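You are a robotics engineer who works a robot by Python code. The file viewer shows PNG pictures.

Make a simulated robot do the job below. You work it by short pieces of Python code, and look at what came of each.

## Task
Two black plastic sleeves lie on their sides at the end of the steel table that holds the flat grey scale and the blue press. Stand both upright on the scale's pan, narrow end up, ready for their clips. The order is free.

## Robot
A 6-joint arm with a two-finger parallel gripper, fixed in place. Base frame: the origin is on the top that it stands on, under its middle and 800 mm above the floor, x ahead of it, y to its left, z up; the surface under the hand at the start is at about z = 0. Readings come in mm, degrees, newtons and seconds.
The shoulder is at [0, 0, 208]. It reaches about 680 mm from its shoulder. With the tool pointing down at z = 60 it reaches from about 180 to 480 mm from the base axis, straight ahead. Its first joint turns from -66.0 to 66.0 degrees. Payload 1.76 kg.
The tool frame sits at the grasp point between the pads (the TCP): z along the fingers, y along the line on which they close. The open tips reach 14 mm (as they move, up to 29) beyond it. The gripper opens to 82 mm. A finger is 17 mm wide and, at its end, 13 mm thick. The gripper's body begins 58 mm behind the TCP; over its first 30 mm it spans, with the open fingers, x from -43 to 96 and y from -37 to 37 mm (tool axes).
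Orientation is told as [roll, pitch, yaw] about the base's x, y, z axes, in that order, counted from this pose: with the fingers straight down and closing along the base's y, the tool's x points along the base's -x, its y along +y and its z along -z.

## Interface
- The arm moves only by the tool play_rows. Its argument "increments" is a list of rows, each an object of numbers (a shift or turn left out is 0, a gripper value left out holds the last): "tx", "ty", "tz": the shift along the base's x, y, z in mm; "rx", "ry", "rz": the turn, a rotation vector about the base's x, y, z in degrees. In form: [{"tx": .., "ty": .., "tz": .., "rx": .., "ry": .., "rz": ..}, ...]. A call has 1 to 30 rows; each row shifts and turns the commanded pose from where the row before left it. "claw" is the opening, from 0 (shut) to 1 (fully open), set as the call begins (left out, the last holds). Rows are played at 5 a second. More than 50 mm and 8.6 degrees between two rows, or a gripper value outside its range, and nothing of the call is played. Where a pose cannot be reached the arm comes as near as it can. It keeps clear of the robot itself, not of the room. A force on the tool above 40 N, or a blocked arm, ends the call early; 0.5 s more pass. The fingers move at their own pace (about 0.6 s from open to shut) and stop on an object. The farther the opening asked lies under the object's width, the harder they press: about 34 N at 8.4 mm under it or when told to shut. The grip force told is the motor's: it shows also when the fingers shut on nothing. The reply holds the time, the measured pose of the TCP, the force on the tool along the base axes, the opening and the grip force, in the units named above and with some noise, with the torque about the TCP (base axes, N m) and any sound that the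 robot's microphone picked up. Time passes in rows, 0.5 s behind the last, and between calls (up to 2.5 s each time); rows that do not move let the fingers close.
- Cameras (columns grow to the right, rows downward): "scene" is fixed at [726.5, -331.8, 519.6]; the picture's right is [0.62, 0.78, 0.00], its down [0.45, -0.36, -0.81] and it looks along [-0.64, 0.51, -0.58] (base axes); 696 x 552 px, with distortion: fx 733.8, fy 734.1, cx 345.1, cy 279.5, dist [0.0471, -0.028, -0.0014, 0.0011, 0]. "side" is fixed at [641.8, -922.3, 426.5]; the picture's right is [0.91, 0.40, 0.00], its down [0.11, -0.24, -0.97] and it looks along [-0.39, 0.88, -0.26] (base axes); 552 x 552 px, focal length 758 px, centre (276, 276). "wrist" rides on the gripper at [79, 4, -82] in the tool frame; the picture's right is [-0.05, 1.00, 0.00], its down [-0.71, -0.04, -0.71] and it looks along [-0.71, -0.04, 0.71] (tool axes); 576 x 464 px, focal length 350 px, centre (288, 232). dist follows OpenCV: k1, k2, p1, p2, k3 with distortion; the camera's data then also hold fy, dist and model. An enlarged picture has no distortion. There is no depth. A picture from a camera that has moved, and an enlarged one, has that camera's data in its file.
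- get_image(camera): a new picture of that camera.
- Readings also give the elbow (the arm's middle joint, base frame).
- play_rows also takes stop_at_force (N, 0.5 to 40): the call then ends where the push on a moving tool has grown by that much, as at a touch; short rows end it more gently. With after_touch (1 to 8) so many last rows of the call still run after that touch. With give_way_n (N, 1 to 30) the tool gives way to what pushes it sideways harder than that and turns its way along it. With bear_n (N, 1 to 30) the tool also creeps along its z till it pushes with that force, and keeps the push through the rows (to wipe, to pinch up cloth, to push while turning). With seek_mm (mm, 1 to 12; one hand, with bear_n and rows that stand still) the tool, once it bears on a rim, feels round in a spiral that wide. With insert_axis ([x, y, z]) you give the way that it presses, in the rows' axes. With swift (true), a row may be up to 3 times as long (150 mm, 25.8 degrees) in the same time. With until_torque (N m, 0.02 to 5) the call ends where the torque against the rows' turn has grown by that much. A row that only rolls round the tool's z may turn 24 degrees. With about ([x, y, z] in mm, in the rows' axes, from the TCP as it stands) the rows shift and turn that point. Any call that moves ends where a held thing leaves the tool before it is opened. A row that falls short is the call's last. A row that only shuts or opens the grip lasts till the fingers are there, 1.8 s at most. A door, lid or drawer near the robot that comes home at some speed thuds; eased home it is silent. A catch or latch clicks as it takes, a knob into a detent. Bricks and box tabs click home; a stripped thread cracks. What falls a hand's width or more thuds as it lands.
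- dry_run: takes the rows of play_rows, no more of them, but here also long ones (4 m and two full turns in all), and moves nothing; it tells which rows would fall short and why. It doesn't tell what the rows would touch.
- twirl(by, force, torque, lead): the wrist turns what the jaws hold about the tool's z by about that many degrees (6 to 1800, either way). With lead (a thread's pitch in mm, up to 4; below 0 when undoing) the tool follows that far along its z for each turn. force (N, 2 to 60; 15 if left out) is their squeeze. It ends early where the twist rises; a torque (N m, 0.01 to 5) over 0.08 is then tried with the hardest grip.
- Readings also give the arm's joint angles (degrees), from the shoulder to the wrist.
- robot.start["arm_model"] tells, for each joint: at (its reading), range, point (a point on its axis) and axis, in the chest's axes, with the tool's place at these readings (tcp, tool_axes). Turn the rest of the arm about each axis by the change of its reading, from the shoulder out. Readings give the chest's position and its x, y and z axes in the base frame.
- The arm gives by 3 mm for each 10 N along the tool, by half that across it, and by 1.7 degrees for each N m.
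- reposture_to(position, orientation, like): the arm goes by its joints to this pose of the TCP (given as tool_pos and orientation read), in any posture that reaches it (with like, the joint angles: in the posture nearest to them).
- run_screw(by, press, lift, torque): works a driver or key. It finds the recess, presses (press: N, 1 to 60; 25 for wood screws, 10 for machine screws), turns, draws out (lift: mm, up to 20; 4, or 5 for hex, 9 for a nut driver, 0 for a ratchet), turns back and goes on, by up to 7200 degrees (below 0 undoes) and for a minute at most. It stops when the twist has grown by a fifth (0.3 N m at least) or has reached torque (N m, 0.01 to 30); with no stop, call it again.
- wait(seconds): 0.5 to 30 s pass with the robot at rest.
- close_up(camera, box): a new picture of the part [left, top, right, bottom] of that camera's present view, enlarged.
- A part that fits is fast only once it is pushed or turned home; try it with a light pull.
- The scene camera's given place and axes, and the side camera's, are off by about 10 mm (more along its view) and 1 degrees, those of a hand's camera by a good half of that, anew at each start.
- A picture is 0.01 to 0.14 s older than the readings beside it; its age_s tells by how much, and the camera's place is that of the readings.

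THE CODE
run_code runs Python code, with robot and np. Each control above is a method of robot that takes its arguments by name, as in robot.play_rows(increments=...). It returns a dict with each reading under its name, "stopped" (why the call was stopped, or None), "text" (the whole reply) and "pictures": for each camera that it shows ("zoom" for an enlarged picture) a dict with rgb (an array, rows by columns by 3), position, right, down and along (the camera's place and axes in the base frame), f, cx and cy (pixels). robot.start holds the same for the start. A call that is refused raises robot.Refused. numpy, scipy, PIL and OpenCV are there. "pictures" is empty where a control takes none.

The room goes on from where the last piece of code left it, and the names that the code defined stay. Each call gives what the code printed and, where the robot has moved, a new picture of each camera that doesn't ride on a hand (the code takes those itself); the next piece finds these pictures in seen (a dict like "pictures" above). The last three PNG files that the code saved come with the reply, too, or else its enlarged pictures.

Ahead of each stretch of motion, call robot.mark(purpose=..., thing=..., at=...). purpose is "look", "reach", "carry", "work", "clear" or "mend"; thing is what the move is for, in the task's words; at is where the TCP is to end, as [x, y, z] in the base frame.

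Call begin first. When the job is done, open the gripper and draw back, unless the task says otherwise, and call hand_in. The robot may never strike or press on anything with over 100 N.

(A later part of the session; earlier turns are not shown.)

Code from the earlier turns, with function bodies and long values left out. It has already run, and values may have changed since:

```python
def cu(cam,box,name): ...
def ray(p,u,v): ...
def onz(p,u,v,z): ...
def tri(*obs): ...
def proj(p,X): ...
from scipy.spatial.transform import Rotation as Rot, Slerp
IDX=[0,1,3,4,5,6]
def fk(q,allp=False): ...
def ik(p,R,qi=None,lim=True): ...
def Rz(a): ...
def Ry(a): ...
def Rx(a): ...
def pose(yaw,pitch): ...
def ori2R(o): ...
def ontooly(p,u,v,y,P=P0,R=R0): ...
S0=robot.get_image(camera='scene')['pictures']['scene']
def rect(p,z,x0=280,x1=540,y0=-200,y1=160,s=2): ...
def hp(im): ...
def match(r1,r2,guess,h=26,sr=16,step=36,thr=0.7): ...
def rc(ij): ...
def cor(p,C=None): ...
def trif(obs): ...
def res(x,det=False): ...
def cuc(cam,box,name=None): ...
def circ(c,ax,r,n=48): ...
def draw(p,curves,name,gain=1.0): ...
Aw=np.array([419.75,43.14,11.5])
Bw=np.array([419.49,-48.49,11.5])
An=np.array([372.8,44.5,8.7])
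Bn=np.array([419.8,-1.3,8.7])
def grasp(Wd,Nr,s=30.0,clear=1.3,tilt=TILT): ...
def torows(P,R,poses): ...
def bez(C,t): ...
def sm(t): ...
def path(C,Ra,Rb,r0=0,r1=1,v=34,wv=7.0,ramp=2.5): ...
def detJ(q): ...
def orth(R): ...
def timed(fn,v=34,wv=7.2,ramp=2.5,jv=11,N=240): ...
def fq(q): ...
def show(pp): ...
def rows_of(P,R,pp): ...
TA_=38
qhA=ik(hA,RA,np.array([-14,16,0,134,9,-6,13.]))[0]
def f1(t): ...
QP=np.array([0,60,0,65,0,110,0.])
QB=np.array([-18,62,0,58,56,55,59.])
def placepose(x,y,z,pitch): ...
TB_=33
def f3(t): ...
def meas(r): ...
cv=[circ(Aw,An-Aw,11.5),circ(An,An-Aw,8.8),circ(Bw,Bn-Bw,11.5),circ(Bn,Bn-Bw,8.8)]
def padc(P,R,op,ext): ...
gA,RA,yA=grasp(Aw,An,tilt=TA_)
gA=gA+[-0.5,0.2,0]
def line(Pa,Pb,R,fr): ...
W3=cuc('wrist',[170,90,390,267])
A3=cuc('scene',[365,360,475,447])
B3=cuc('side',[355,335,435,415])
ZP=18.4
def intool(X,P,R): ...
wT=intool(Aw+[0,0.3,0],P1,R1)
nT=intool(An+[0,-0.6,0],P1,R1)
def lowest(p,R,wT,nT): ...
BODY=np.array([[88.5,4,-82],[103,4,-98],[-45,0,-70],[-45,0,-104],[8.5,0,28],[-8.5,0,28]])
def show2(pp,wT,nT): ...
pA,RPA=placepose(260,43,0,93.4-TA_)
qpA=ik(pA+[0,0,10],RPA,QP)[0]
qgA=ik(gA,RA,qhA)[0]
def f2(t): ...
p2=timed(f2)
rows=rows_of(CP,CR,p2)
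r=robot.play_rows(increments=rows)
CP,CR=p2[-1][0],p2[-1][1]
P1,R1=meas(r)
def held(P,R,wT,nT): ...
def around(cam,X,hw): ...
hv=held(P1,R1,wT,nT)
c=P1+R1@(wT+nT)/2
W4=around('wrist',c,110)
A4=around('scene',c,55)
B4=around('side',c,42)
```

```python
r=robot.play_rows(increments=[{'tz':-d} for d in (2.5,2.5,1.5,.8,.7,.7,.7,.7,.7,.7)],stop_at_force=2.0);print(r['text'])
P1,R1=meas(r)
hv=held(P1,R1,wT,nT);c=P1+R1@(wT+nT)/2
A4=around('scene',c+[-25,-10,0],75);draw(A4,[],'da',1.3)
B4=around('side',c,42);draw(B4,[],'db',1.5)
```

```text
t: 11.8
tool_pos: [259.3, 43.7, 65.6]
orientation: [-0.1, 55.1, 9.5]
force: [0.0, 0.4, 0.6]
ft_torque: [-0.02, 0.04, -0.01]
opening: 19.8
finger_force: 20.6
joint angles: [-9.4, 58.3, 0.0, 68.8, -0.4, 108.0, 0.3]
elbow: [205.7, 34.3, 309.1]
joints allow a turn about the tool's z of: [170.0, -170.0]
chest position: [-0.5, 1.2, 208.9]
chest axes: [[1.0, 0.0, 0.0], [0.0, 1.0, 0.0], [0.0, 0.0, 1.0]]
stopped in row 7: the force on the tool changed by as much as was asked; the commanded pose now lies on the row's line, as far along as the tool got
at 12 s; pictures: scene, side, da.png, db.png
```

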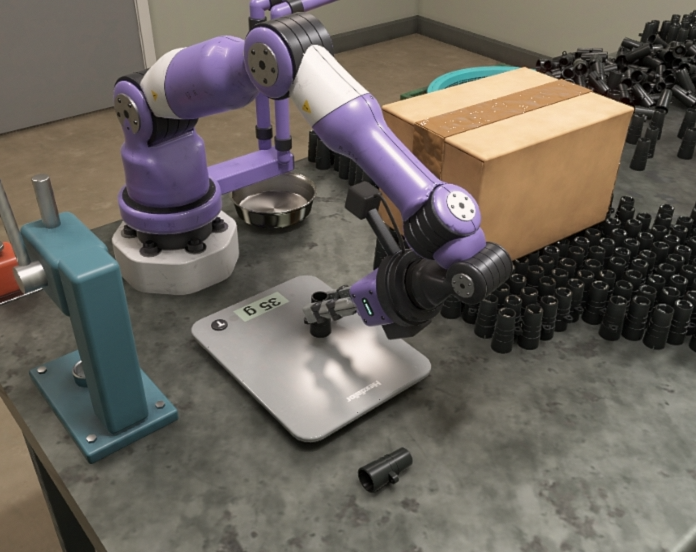

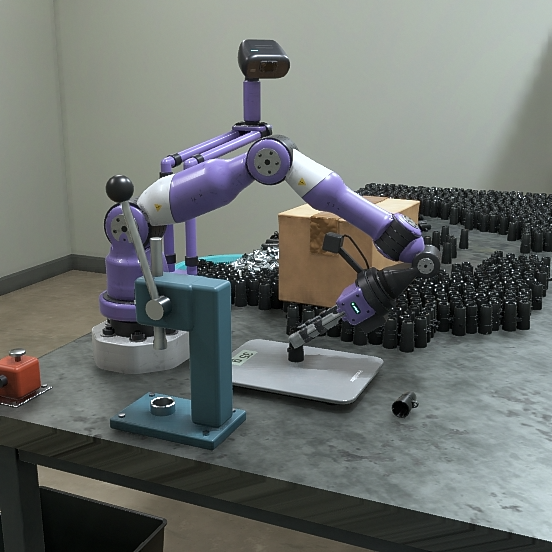

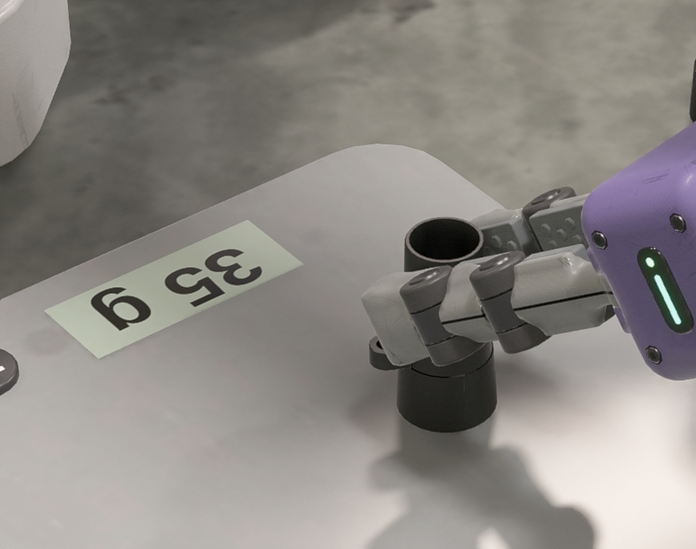

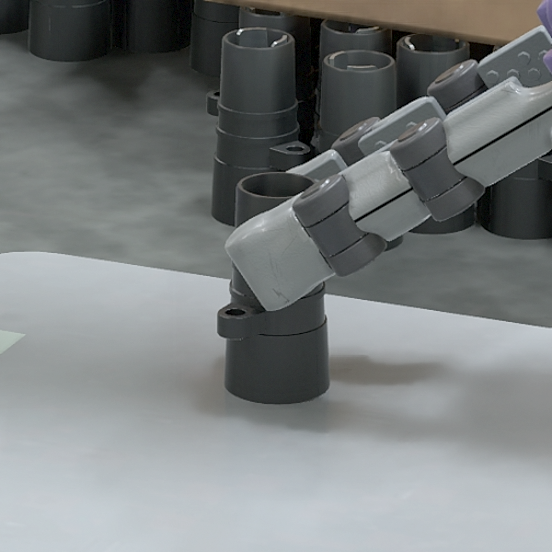

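```python
CP=np.array([260,43,65.4])
qc=ik(CP,CR,QP)[0]
gB,RB,yB=grasp(Bw,Bn,s=31.5,tilt=TB_);qgB=ik(gB,RB,QB)[0]
hB=gB+[0,2,25];RhB=pose(yB,-(TB_-2));qhB,e=ik(hB,RhB,QB);print(gB,qgB,qhB,e)
def f4(t):
    q=bez([qc,qc+[0,-16,0,-3,0,-4,0],qhB+[0,-22,0,14,0,8,0],qhB],t)
    u=np.clip((t-.27)/.73,0,1);u=u*u*(2.4-1.4*u)
    for i in (0,4,6): q[i]=qc[i]+(qhB[i]-qc[i])*u
    return fq(q)
p4=timed(f4)
SA=CP+CR@wT;print('sleeve A',SA)
for s_ in p4: print(s_[0].round(0),'tip',(s_[0]+25*s_[1][:,2]).round(0),s_[2][IDX].round(0),round(detJ(s_[2]),2),'cam',(s_[0]+s_[1]@BODY[1]).round(0),(BODY@s_[1].T+s_[0])[:,2].min().round(0))
rows=rows_of(CP,CR,p4);print(len(rows),robot.dry_run(increments=rows+torows(hB,RhB,[(gB,RB)]))['text'])
```

```text
[419.8   -1.85  29.24] [-20.3   70.02   0.    45.65  69.57  57.07  48.18] [-20.    67.43   0.    43.52  73.95  59.85  41.84] 2.902056298564693e-13
sleeve A [239.58  41.49  19.18]
[264.  44.  69.] tip [244.  40.  54.] [ -9.  58.  68.   0. 108.  -0.] 0.54 cam [281.  51. 210.] 46.0
[274.  45.  78.] tip [255.  42.  62.] [ -9.  55.  68.   0. 107.  -0.] 0.5 cam [282.  51. 220.] 54.0
[292.  48.  88.] tip [276.  46.  70.] [ -9.  52.  67.   0. 104.  -0.] 0.4 cam [282.  51. 230.] 62.0
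[312.  52.  94.] tip [297.  49.  73.] [ -9.  50.  65.   0. 100.  -0.] 0.26 cam [284.  51. 233.] 66.0
[332.  55.  96.] tip [320.  53.  74.] [-10.  49.  64.   1.  96.   1.] 0.11 cam [288.  55. 232.] 68.0
[348.  58.  97.] tip [339.  56.  74.] [-10.  49.  63.   4.  92.   2.] -0.01 cam [292.  64. 227.] 68.0
[362.  60.  97.] tip [354.  58.  73.] [-11.  48.  62.   8.  89.   5.] -0.12 cam [297.  75. 222.] 68.0
[375.  60.  96.] tip [368.  58.  72.] [-11.  49.  61.  13.  87.   7.] -0.2 cam [303.  87. 216.] 67.0
[385.  59.  96.] tip [380.  57.  71.] [-12.  49.  60.  17.  84.  10.] -0.27 cam [309.  97. 210.] 67.0
[395.  57.  95.] tip [391.  55.  70.] [-12.  50.  59.  22.  82.  12.] -0.32 cam [317. 107. 203.] 66.0
[403.  55.  94.] tip [400.  52.  69.] [-13.  50.  58.  26.  79.  15.] -0.36 cam [326. 117. 196.] 66.0
[411.  51.  93.] tip [409.  48.  68.] [-14.  51.  57.  31.  77.  18.] -0.39 cam [335. 125. 188.] 65.0
[417.  47.  92.] tip [416.  43.  67.] [-15.  52.  56.  36.  75.  20.] -0.41 cam [345. 132. 180.] 64.0
[422.  42.  90.] tip [421.  37.  66.] [-15.  53.  55.  40.  73.  23.] -0.42 cam [356. 138. 172.] 62.0
[426.  36.  88.] tip [426.  30.  64.] [-16.  54.  53.  45.  71.  26.] -0.43 cam [367. 142. 163.] 60.0
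[428.  31.  86.] tip [429.  24.  62.] [-17.  55.  52.  50.  69.  28.] -0.42 cam [378. 145. 154.] 57.0
[429.  25.  83.] tip [430.  16.  60.] [-17.  57.  51.  55.  67.  31.] -0.41 cam [389. 147. 144.] 54.0
[429.  18.  80.] tip [430.   9.  56.] [-18.  59.  49.  60.  65.  34.] -0.39 cam [399. 147. 133.] 50.0
[427.  12.  74.] tip [428.   1.  51.] [-19.  61.  48.  65.  63.  37.] -0.36 cam [409. 145. 120.] 45.0
[424.   5.  66.] tip [424.  -6.  44.] [-19.  64.  46.  70.  61.  40.] -0.32 cam [419. 142. 104.] 37.0
[421.   2.  58.] tip [421. -11.  36.] [-20.  66.  44.  73.  60.  41.] -0.29 cam [423. 140.  91.] 29.0
[420.   0.  54.] tip [420. -13.  33.] [-20.  67.  44.  74.  60.  42.] -0.27 cam [425. 139.  85.] 26.0
22 every row is in reach
at 12 s; pictures: scene, side
```

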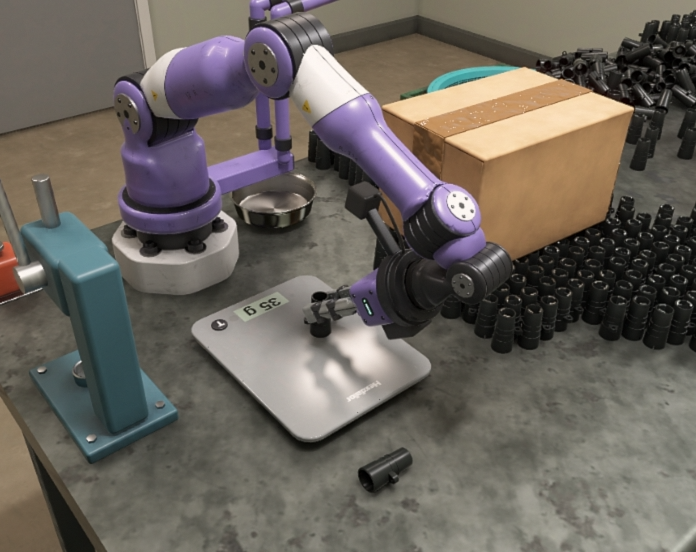

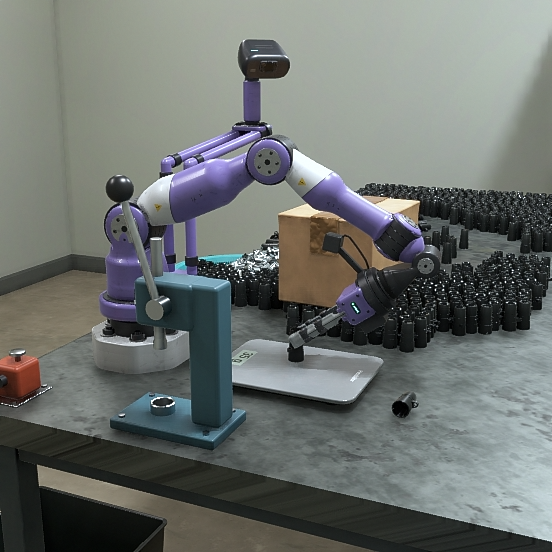

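```python
S0['cam']='scene';SB=dict(robot.start['pictures']['side']);SB['cam']='side'
print('box top corner',tri((cor(S0),485,161),(cor(SB),372,226)),'bottom',tri((cor(S0),470,280),(cor(SB),369,314)),'top left',tri((cor(S0),382,108),(cor(SB),278,214)))
print('nearest standing',onz(cor(S0),501,347,0),onz(cor(S0),528,345,0))
def f4(t):
    q=bez([qc,qc+[0,-17,0,-2,0,-5,0],qhB+[0,-22,0,14,0,6,0],qhB],t)
    u=np.clip((t-.35)/.65,0,1);u=u*u*(2.4-1.4*u)
    for i in (0,4,6): q[i]=qc[i]+(qhB[i]-qc[i])*u
    q[0]+=4.5*np.sin(np.pi*np.clip((t-.15)/.85,0,1))**2
    return fq(q)
p4=timed(f4)
for s_ in p4: print(s_[0].round(0),'tip',(s_[0]+25*s_[1][:,2]).round(0),s_[2][IDX].round(0),round(detJ(s_[2]),2),'cam',(s_[0]+s_[1]@BODY[1]).round(0))
print(fk(qgB,True)[2].round(0),(BODY@RB.T+gB).round(0))
rows=rows_of(CP,CR,p4);print(len(rows),robot.dry_run(increments=rows+torows(hB,RhB,[(gB,RB)]))['text'])
```

```text
box top corner (array([297.3, 209.1, 190.7]), [np.float64(0.3), np.float64(0.3)]) bottom (array([298.2, 208.1,  45.2]), [np.float64(0.7), np.float64(0.7)]) top left (array([135.1, 212.4, 196.1]), [np.float64(0.7), np.float64(0.7)])
nearest standing [366.63 191.23   0.  ] [382.89 217.08   0.  ]
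[264.  44.  69.] tip [244.  40.  54.] [ -9.  58.  68.   0. 108.  -0.] 0.54 cam [281.  51. 210.]
[274.  45.  78.] tip [255.  42.  62.] [ -9.  55.  68.   0. 107.  -0.] 0.5 cam [281.  51. 220.]
[292.  48.  88.] tip [275.  45.  69.] [ -9.  52.  67.   0. 103.  -0.] 0.39 cam [282.  51. 230.]
[312.  49.  93.] tip [298.  46.  73.] [ -9.  50.  66.   0. 100.  -0.] 0.25 cam [284.  48. 233.]
[334.  45.  96.] tip [322.  44.  74.] [-8. 49. 64.  0. 95. -0.] 0.08 cam [289.  43. 231.]
[356.  41.  97.] tip [347.  40.  74.] [-7. 48. 63.  1. 91.  1.] -0.08 cam [296.  41. 226.]
[373.  37.  97.] tip [366.  36.  73.] [-6. 48. 62.  4. 87.  2.] -0.2 cam [303.  45. 220.]
[386.  33.  96.] tip [381.  32.  72.] [-6. 48. 60.  8. 84.  5.] -0.29 cam [309.  53. 214.]
[398.  30.  95.] tip [394.  28.  71.] [-7. 49. 59. 13. 82.  7.] -0.36 cam [317.  62. 207.]
[408.  27.  94.] tip [404.  25.  69.] [-7. 49. 58. 17. 79. 10.] -0.42 cam [325.  72. 201.]
[416.  24.  93.] tip [414.  21.  68.] [-8. 50. 57. 22. 77. 13.] -0.46 cam [334.  82. 193.]
[423.  21.  92.] tip [421.  18.  67.] [-9. 51. 56. 27. 75. 15.] -0.49 cam [343.  91. 186.]
[428.  18.  90.] tip [428.  14.  66.] [-10.  52.  55.  32.  73.  18.] -0.5 cam [353. 101. 178.]
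[432.  16.  89.] tip [432.  11.  64.] [-11.  53.  54.  37.  71.  21.] -0.51 cam [363. 110. 170.]
[435.  14.  87.] tip [436.   8.  63.] [-13.  54.  53.  43.  69.  24.] -0.5 cam [373. 118. 161.]
[436.  12.  85.] tip [437.   5.  61.] [-14.  56.  52.  48.  68.  27.] -0.48 cam [383. 126. 151.]
[436.  10.  82.] tip [437.   2.  58.] [-15.  57.  51.  53.  66.  30.] -0.46 cam [393. 132. 141.]
[434.   8.  78.] tip [435.  -1.  55.] [-17.  59.  49.  59.  64.  33.] -0.42 cam [403. 137. 130.]
[431.   6.  73.] tip [432.  -4.  50.] [-18.  61.  48.  64.  63.  36.] -0.38 cam [411. 140. 118.]
[425.   4.  65.] tip [426.  -8.  43.] [-19.  64.  46.  70.  61.  39.] -0.33 cam [419. 141. 102.]
[421.   1.  58.] tip [421. -11.  36.] [-20.  66.  44.  73.  60.  41.] -0.29 cam [423. 140.  90.]
[420.   0.  54.] tip [420. -13.  33.] [-20.  67.  44.  74.  60.  42.] -0.27 cam [425. 139.  85.]
[[  0.   0. 100.]
 [  0.   0. 208.]
 [ 61.  23. 232.]
 [211.  78. 263.]
 [389. 144. 200.]
 [421. 104. 192.]
 [420.  71. 141.]] [[425. 117.  50.]
 [425. 138.  55.]
 [420.  -1. 112.]
 [420.  17. 141.]
 [420. -10.   1.]
 [420. -24.  10.]]
22 every row is in reach
at 12 s; pictures: scene, side
```

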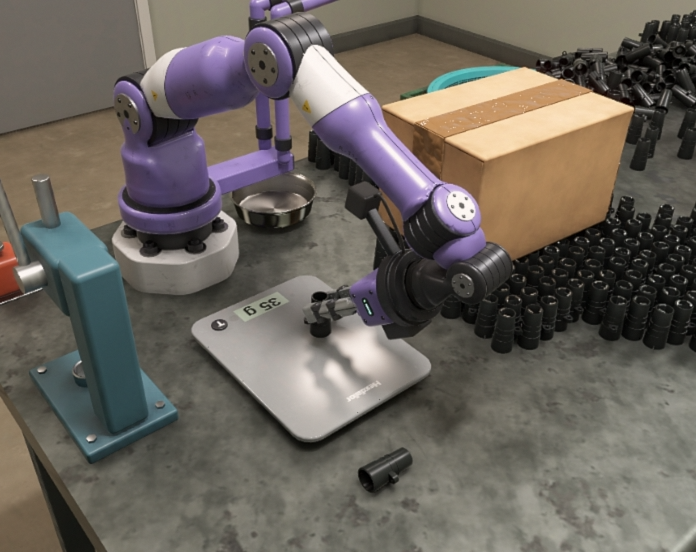

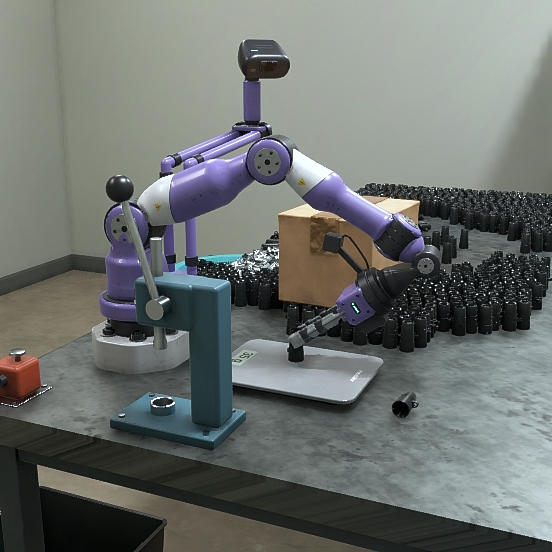

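```python
robot.mark(purpose='clear',thing='first black plastic sleeve',at=[round(float(v),1) for v in CP])
r=robot.play_rows(increments=[{}],claw=0.5);print(r['opening'],r['tool_pos'],r['stopped'])
assert r['opening']>36
robot.mark(purpose='reach',thing='second black plastic sleeve',at=[round(float(v),1) for v in gB])
r=robot.play_rows(increments=rows);print(r['text']);CP,CR=p4[-1][0],p4[-1][1]
P1,R1=meas(r);pc=padc(P1,R1,r['opening'],25)
c=(Bw+Bn)/2+[0,5,10]
W5=around('wrist',c,160);draw(W5,cv[2:]+pc,'dw',1.4)
A5=around('scene',c,65);draw(A5,cv[2:]+pc,'da',1.4)
B5=around('side',c,45);draw(B5,cv[2:]+pc,'db',1.4)
```

```text
41.1 [259.3, 43.7, 65.5] None
t: 17.2
tool_pos: [419.6, -1.2, 52.5]
orientation: [0.2, -30.9, -90.6]
force: [0.9, -0.1, -0.4]
ft_torque: [-0.01, 0.0, 0.01]
opening: 41.1
finger_force: 0.2
joint angles: [-19.8, 66.5, 0.0, 45.4, 72.1, 59.4, 43.9]
elbow: [206.6, 73.6, 276.4]
joints allow a turn about the tool's z of: [140.0, -210.0]
chest position: [-0.5, 1.2, 208.9]
chest axes: [[1.0, 0.0, 0.0], [0.0, 1.0, 0.0], [0.0, 0.0, 1.0]]
at 17 s; pictures: scene, side, dw.png, da.png, db.png
```

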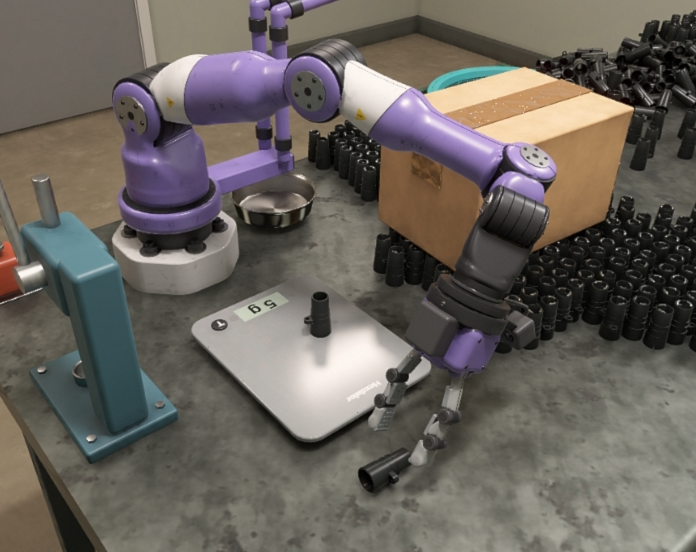

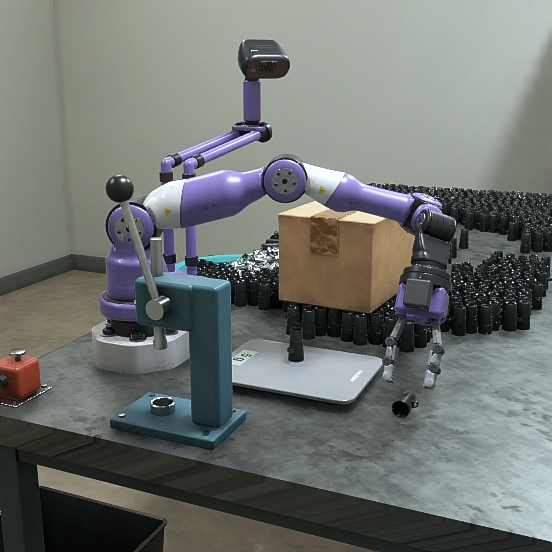

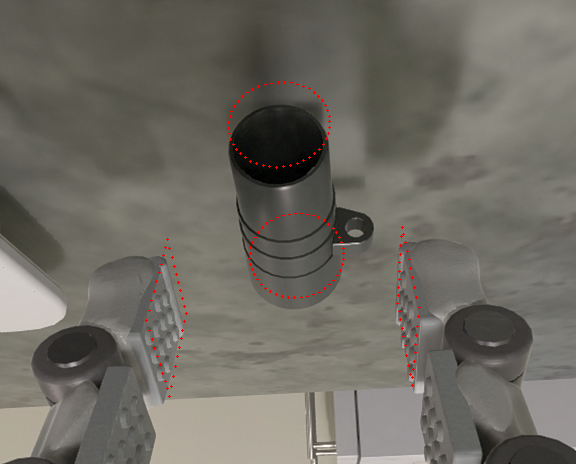

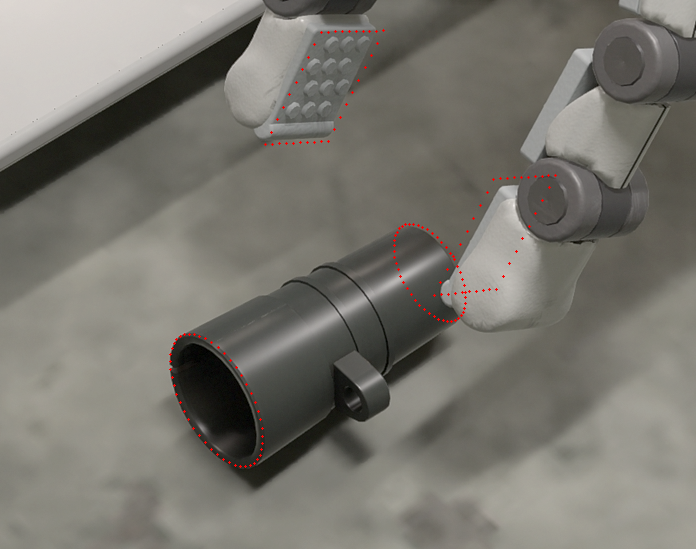

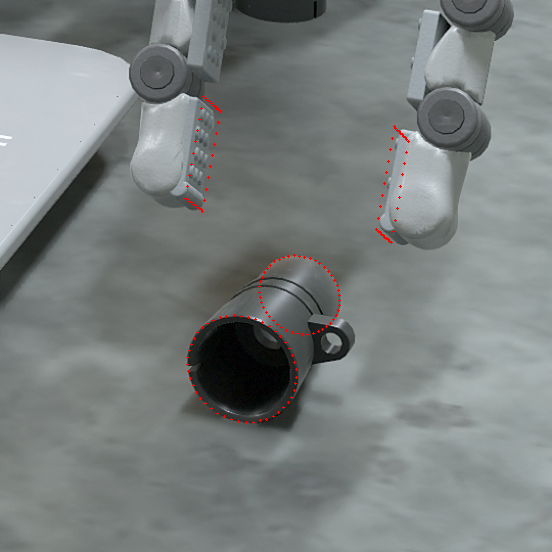

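```python
d=gB+[-0.2,0,0.2]-P1;print(d)
rv=Rot.from_matrix(RB@CR.T).as_rotvec()
ps=[(CP+d*f_,Rot.from_rotvec(rv*f_).as_matrix()@CR) for f_ in (.3,.65,.9,1)]
r=robot.play_rows(increments=torows(CP,CR,ps));CP,CR=ps[-1]
print(r['text'])
if r['stopped'] is None and np.linalg.norm(r['force'])<4 and r['tool_pos'][2]>27.8:
    r=robot.play_rows(increments=[{}],claw=0.16);print(r['text'])
P1,R1=meas(r)
W5=around('wrist',c,130);draw(W5,cv[2:],'dw',1.4)
A5=around('scene',c,55);draw(A5,cv[2:],'da',1.4)
B5=around('side',c,45);draw(B5,cv[2:],'db',1.4)
```

```text
[ -0.    -0.65 -23.06]
t: 18.3
tool_pos: [419.6, -2.1, 32.4]
orientation: [-0.3, -33.1, -90.4]
force: [0.6, -0.6, -0.4]
ft_torque: [0.01, 0.04, 0.01]
opening: 41.1
finger_force: 0.0
joint angles: [-20.4, 71.8, 0.0, 41.4, 73.7, 58.1, 43.5]
elbow: [213.3, 79.7, 256.9]
joints allow a turn about the tool's z of: [140.0, -220.0]
chest position: [-0.5, 1.2, 208.9]
chest axes: [[1.0, 0.0, 0.0], [0.0, 1.0, 0.0], [0.0, 0.0, 1.0]]
t: 19.6
tool_pos: [419.5, -2.1, 32.3]
orientation: [-0.3, -33.0, -90.3]
force: [-1.0, -0.1, -0.5]
mean force: [-0.04, -0.29, 0.07]
ft_torque: [0.03, 0.01, 0.01]
opening: 19.6
finger_force: 19.7
joint angles: [-20.4, 71.7, 0.0, 41.5, 73.7, 58.1, 43.5]
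elbow: [213.3, 79.7, 256.9]
joints allow a turn about the tool's z of: [140.0, -220.0]
chest position: [-0.5, 1.2, 208.9]
chest axes: [[1.0, 0.0, 0.0], [0.0, 1.0, 0.0], [0.0, 0.0, 1.0]]
at 20 s; pictures: scene, side, dw.png, da.png, db.png
```

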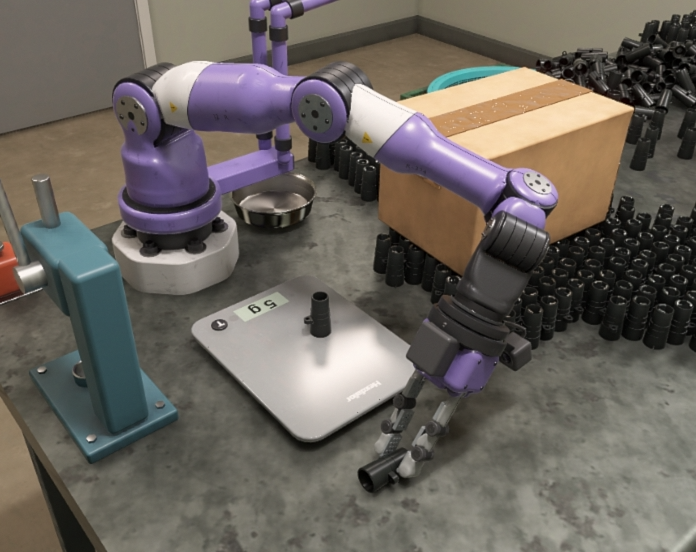

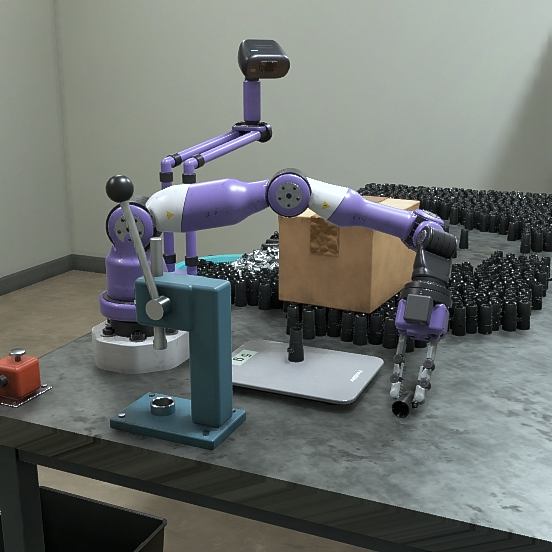

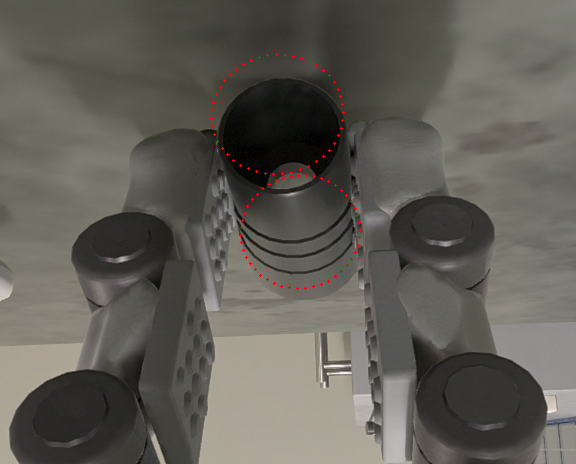

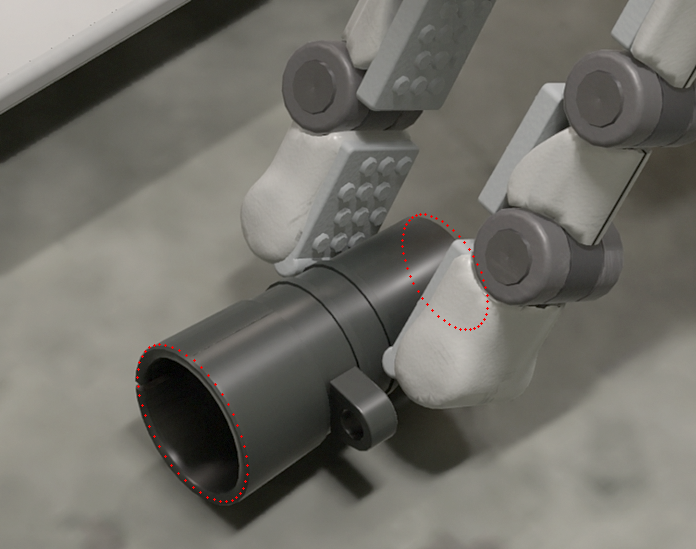

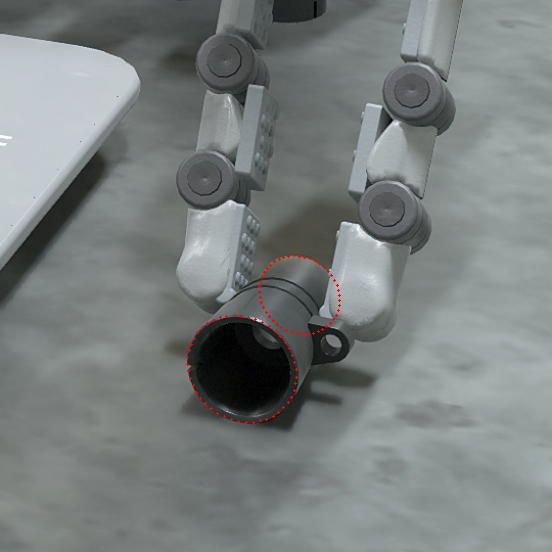

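```python
wT=intool(Bw,P1,R1);nT=intool(Bn+[-0.3,0,0],P1,R1);pit=np.degrees(np.arctan2((nT-wT)[0],-(nT-wT)[2]));print(wT,nT,pit)
pB,RPB=placepose(254,-28,0,pit);pB[2]=ZP-(RPB@wT)[2]+0.9;print(pB,pB+RPB@wT)
qpB,e=ik(pB+[0,0,8],RPB,QP);qgB=ik(CP,CR,QB)[0];print(qpB,e)
def f3(t):
    q=bez([qgB,qgB+[0,-22,0,10,0,4,0],qpB+[0,-19,0,0,0,-6,0],qpB],t)
    for i in (0,4,6): q[i]=qgB[i]+(qpB[i]-qgB[i])*sm(t/.62)
    return fq(q)
p3=timed(f3);show2(p3,wT,nT)
rows=rows_of(CP,CR,p3);print(len(rows),robot.dry_run(increments=rows+[{'tz':-10}])['text'])
```

```text
[-27.58   0.46  42.71] [13.52  0.1  19.36] 60.39732949471643
[254.   -28.    64.37] [230.68 -24.97  19.3 ]
[  6.29  60.04   0.    67.71   0.01 112.65  -0.  ] 3.393415099550633e-10
[421.   0.  38.] [-20.  69.  45.  71.  58.  47.] -0.4 sleeve low [421. -46.   5.] body 10.0
[426.   1.  53.] [-19.  65.  47.  68.  59.  45.] -0.43 sleeve low [428. -44.  18.] body 24.0
[431.  -1.  62.] [-17.  62.  49.  62.  61.  41.] -0.47 sleeve low [436. -43.  25.] body 33.0
[435.  -3.  67.] [-15.  60.  50.  57.  63.  38.] -0.5 sleeve low [443. -43.  27.] body 38.0
[437.  -6.  71.] [-13.  58.  51.  51.  65.  34.] -0.52 sleeve low [447. -42.  28.] body 42.0
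[437.  -8.  73.] [-11.  57.  52.  46.  67.  30.] -0.54 sleeve low [449. -41.  29.] body 44.0
[436. -11.  76.] [-9. 56. 53. 41. 69. 27.] -0.55 sleeve low [449. -40.  29.] body 47.0
[433. -14.  78.] [-7. 54. 54. 35. 71. 23.] -0.55 sleeve low [447. -39.  29.] body 49.0
[429. -17.  79.] [-5. 53. 55. 30. 73. 20.] -0.54 sleeve low [444. -39.  29.] body 51.0
[423. -20.  81.] [-3. 53. 56. 25. 75. 17.] -0.52 sleeve low [438. -38.  29.] body 53.0
[416. -23.  83.] [-1. 52. 57. 20. 77. 13.] -0.48 sleeve low [429. -37.  30.] body 55.0
[407. -27.  85.] [ 1. 51. 58. 15. 80. 10.] -0.43 sleeve low [419. -37.  30.] body 56.0
[396. -31.  87.] [ 2. 50. 59. 10. 82.  7.] -0.36 sleeve low [406. -37.  31.] body 58.0
[382. -35.  89.] [ 4. 50. 60.  5. 85.  4.] -0.26 sleeve low [389. -37.  33.] body 60.0
[364. -38.  92.] [ 6. 49. 62.  2. 89.  1.] -0.13 sleeve low [367. -39.  35.] body 62.0
[342. -38.  94.] [ 6. 49. 63.  0. 94. -0.] 0.05 sleeve low [338. -37.  37.] body 65.0
[320. -35.  95.] [ 6. 50. 65.  0. 99. -0.] 0.23 sleeve low [309. -34.  39.] body 67.0
[300. -33.  95.] [  6.  51.  66.   0. 104.  -0.] 0.4 sleeve low [282. -31.  40.] body 68.0
[282. -31.  91.] [  6.  53.  67.   0. 108.  -0.] 0.54 sleeve low [258. -28.  40.] body 66.0
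[266. -29.  84.] [  6.  56.  68.   0. 111.  -0.] 0.66 sleeve low [236. -26.  36.] body 61.0
[257. -28.  76.] [  6.  59.  68.   0. 112.  -0.] 0.7 sleeve low [224. -27.  30.] body 54.0
[254. -28.  72.] [  6.  60.  68.   0. 113.  -0.] 0.71 sleeve low [230. -36.  27.] body 51.0
22 every row is in reach
at 20 s; pictures: scene, side
```

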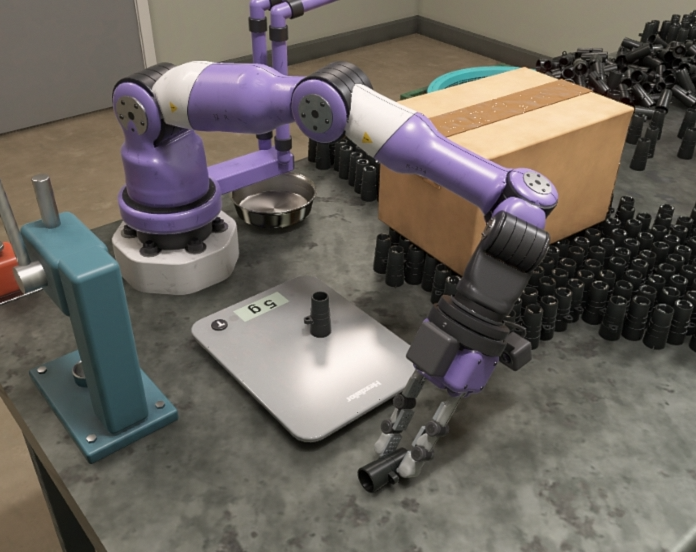

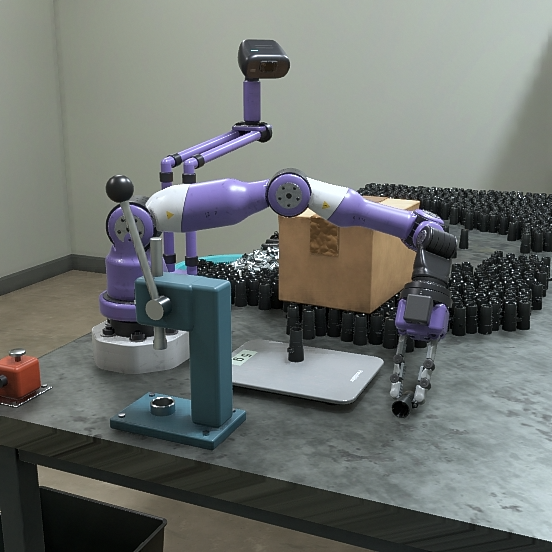

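```python
def f3(t):
    q=bez([qgB,qgB+[0,-24,0,10,0,4,0],qpB+[0,-20,0,0,0,-6,0],qpB],t)
    for i in (0,4,6): q[i]=qgB[i]+(qpB[i]-qgB[i])*sm(t/.58)
    return fq(q)
p3=timed(f3);rows=rows_of(CP,CR,p3)
t_=robot.dry_run(increments=rows+[{'tz':-10}])['text'];print(t_);assert 'every row' in t_
robot.mark(purpose='carry',thing="second black plastic sleeve, upright onto the scale's pan",at=[round(float(v),1) for v in pB])
r=robot.play_rows(increments=rows);print(r['text']);CP,CR=p3[-1][0],p3[-1][1]
P1,R1=meas(r)
hv=held(P1,R1,wT,nT);c=P1+R1@(wT+nT)/2
W4=around('wrist',c,130);draw(W4,hv,'dw',1.5)
A4=around('scene',c,55);draw(A4,hv,'da',1.5)
B4=around('side',c,42);draw(B4,hv,'db',1.5)
```

```text
every row is in reach
t: 24.5
tool_pos: [254.0, -29.3, 74.7]
orientation: [-0.5, 60.3, -6.8]
force: [0.2, 0.3, -0.4]
ft_torque: [0.0, 0.0, -0.02]
opening: 19.6
finger_force: 19.8
joint angles: [6.6, 59.6, 0.0, 67.8, -0.8, 112.9, 0.8]
elbow: [209.7, -22.7, 303.8]
joints allow a turn about the tool's z of: [170.0, -170.0]
chest position: [-0.5, 1.2, 208.9]
chest axes: [[1.0, 0.0, 0.0], [0.0, 1.0, 0.0], [0.0, 0.0, 1.0]]
at 24 s; pictures: scene, side, dw.png, da.png, db.png
```

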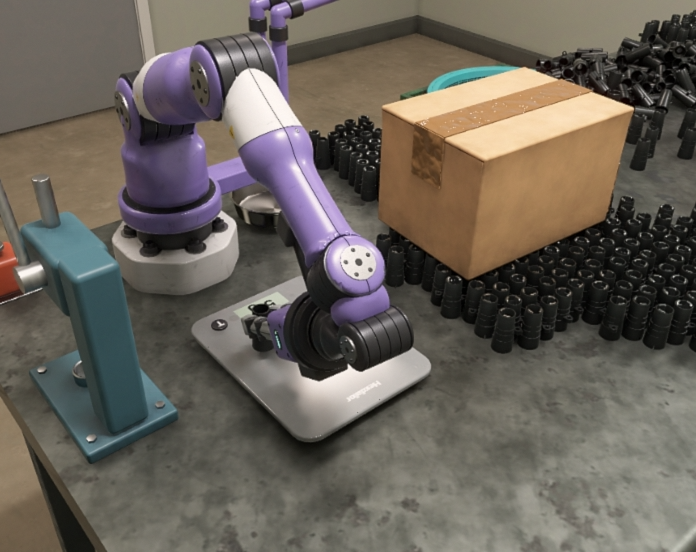

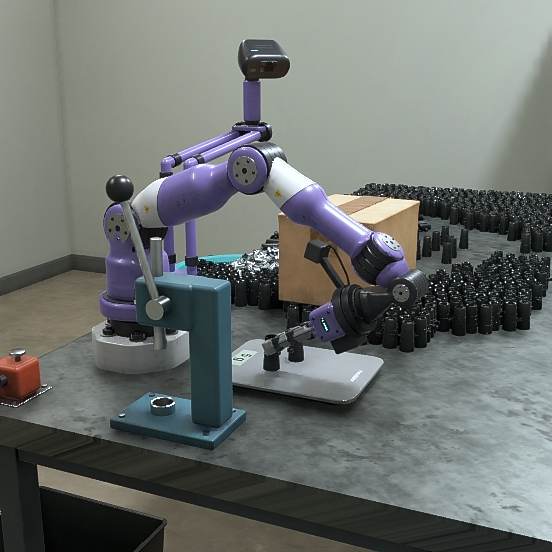

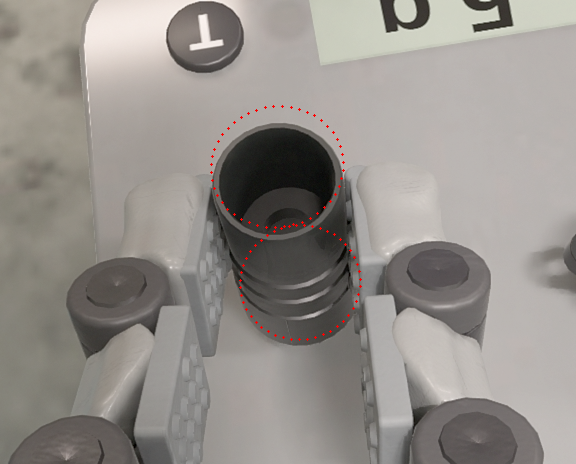

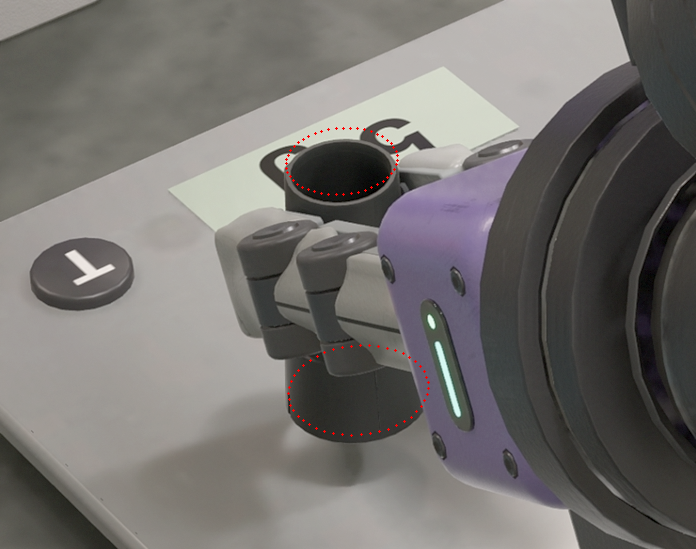

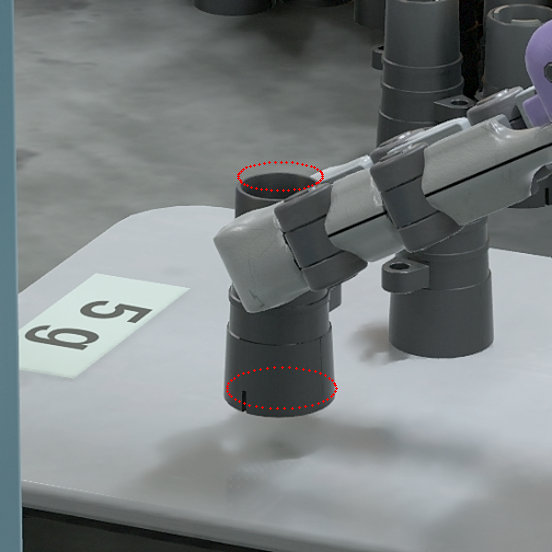

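```python
z_before=P1[2]
r=robot.play_rows(increments=[{'tz':-d} for d in (3,3,1.8,.9,.7,.7,.7,.7,.7,.7,.7)],stop_at_force=2.0);print(r['text'])
P1,R1=meas(r);c=P1+R1@(wT+nT)/2
A4=around('scene',c+[-15,0,0],70);draw(A4,[],'da',1.3)
B4=around('side',c,42);draw(B4,[],'db',1.5)
```

```text
t: 26.2
tool_pos: [255.2, -30.5, 65.0]
orientation: [-0.5, 60.2, -6.8]
force: [0.6, -0.3, -0.1]
ft_torque: [0.04, 0.03, -0.04]
opening: 19.6
finger_force: 19.7
joint angles: [6.5, 61.1, 0.0, 67.3, -0.7, 111.8, 0.8]
elbow: [211.7, -22.9, 298.4]
joints allow a turn about the tool's z of: [170.0, -170.0]
chest position: [-0.5, 1.2, 208.9]
chest axes: [[1.0, 0.0, 0.0], [0.0, 1.0, 0.0], [0.0, 0.0, 1.0]]
stopped in row 6: the force on the tool changed by as much as was asked; the commanded pose now lies on the row's line, as far along as the tool got
at 26 s; pictures: scene, side, da.png, db.png
```

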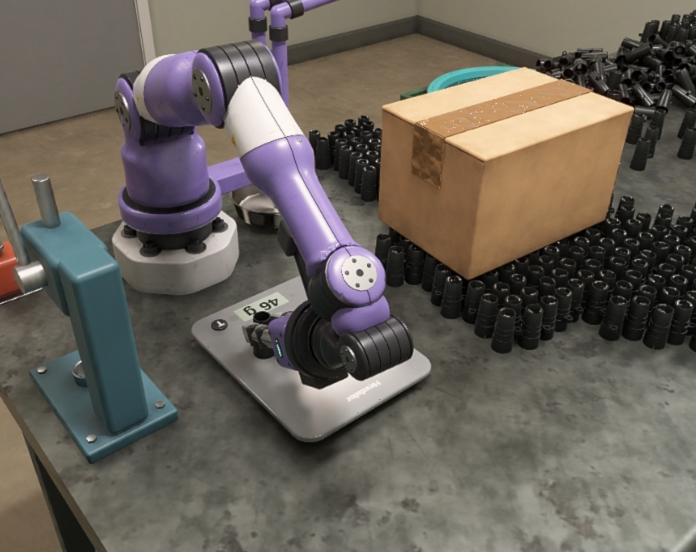

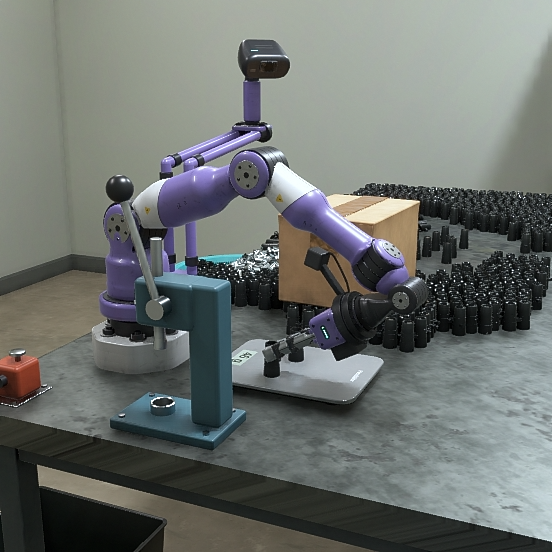

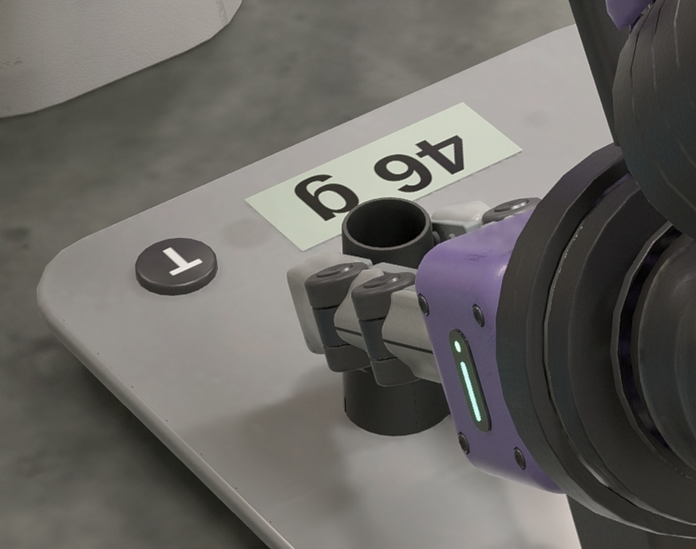

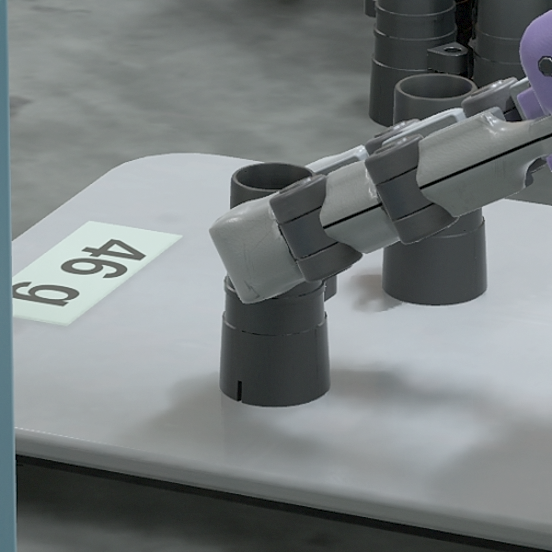

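```python
CP=CP+[0,0,-9.7];qc=ik(CP,CR,QP)[0]
pe,Re=placepose(325,325*CP[1]/CP[0],165,32);qe=ik(pe,Re,QP)[0];qe[[0,4,6]]=qc[[0,4,6]]
def f5(t): return fq(bez([qc,qc+[0,-8,0,-2,0,-2,0],qe],t))
p5=timed(f5,v=30)
for s_ in p5: print(s_[0].round(0),'tip',(s_[0]+25*s_[1][:,2]).round(0),s_[2][IDX].round(0),round(detJ(s_[2]),2))
rows=rows_of(CP,CR,p5);t_=robot.dry_run(increments=rows)['text'];print(t_);assert 'every row' in t_
robot.mark(purpose='clear',thing='second black plastic sleeve',at=[round(float(v),1) for v in p5[-1][0]])
r=robot.play_rows(increments=[{}],claw=0.5);assert r['opening']>36
r=robot.play_rows(increments=rows);print(r['text'])
c=np.array([225,8,35.])
A6=around('scene',c,90);draw(A6,[],'da',1.3)
B6=around('side',c,50);draw(B6,[],'db',1.4)
```

```text
[258. -28.  66.] tip [236. -26.  53.] [  6.  61.  67.   0. 111.  -0.] 0.66
[268. -30.  77.] tip [248. -27.  63.] [  6.  58.  66.   0. 111.  -0.] 0.65
[286. -32.  99.] tip [267. -29.  82.] [  6.  54.  64.   0. 110.  -0.] 0.65
[302. -33. 121.] tip [285. -31. 103.] [  6.  51.  61.   0. 110.  -0.] 0.65
[316. -35. 145.] tip [301. -33. 125.] [  6.  47.  59.   0. 111.  -0.] 0.64
[323. -36. 160.] tip [309. -34. 139.] [  6.  46.  57.   0. 111.  -0.] 0.64
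[325. -36. 165.] tip [312. -34. 144.] [  6.  45.  56.   0. 111.  -0.] 0.64
every row is in reach
t: 28.8
tool_pos: [324.9, -38.0, 168.4]
orientation: [0.0, 32.3, -6.5]
force: [-0.9, 0.0, -0.3]
ft_torque: [-0.04, 0.02, 0.02]
opening: 41.0
finger_force: 0.0
joint angles: [6.6, 45.1, 0.0, 55.3, -0.5, 111.9, 0.4]
elbow: [179.7, -21.0, 352.5]
joints allow a turn about the tool's z of: [170.0, -170.0]
chest position: [-0.5, 1.2, 208.9]
chest axes: [[1.0, 0.0, 0.0], [0.0, 1.0, 0.0], [0.0, 0.0, 1.0]]
at 29 s; pictures: scene, side, da.png, db.png
```

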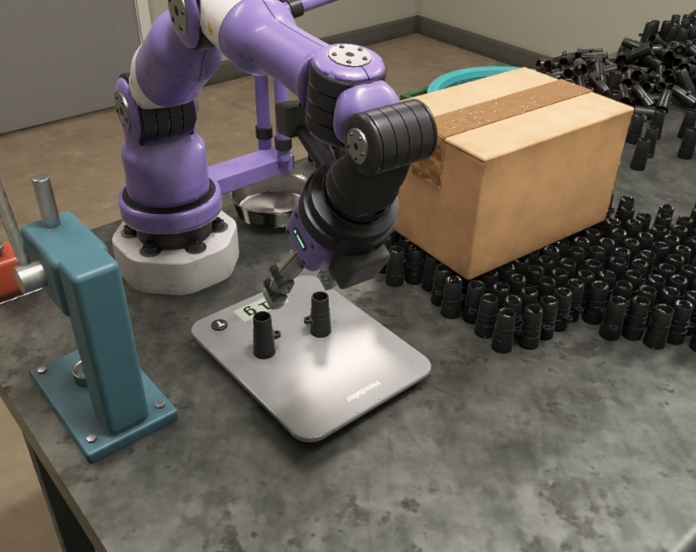

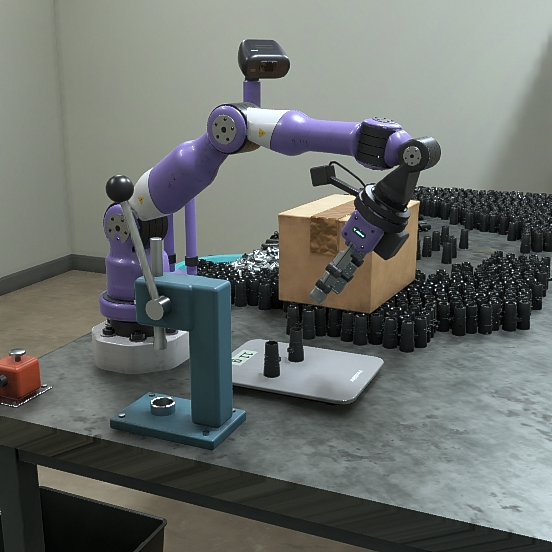

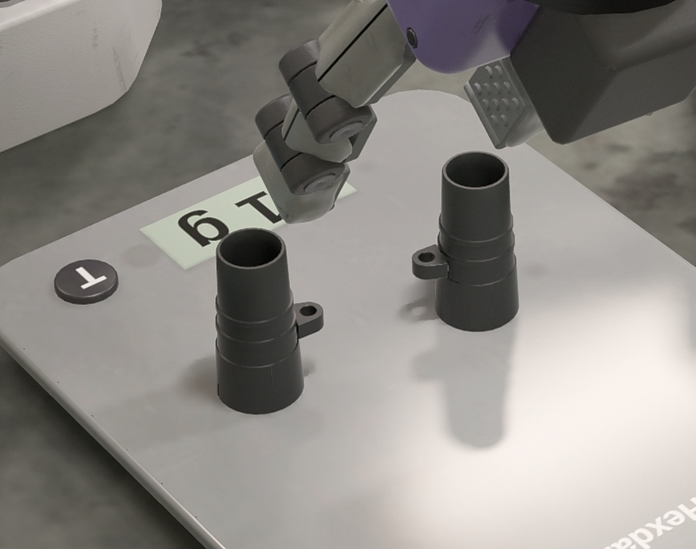

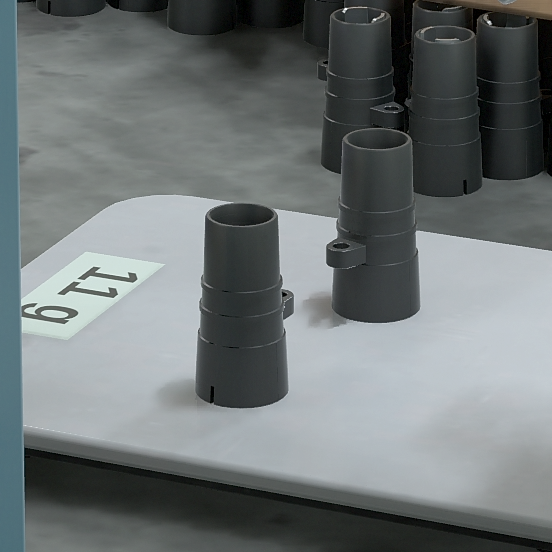

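Request:
hand_in()

```text
Handed in.
```

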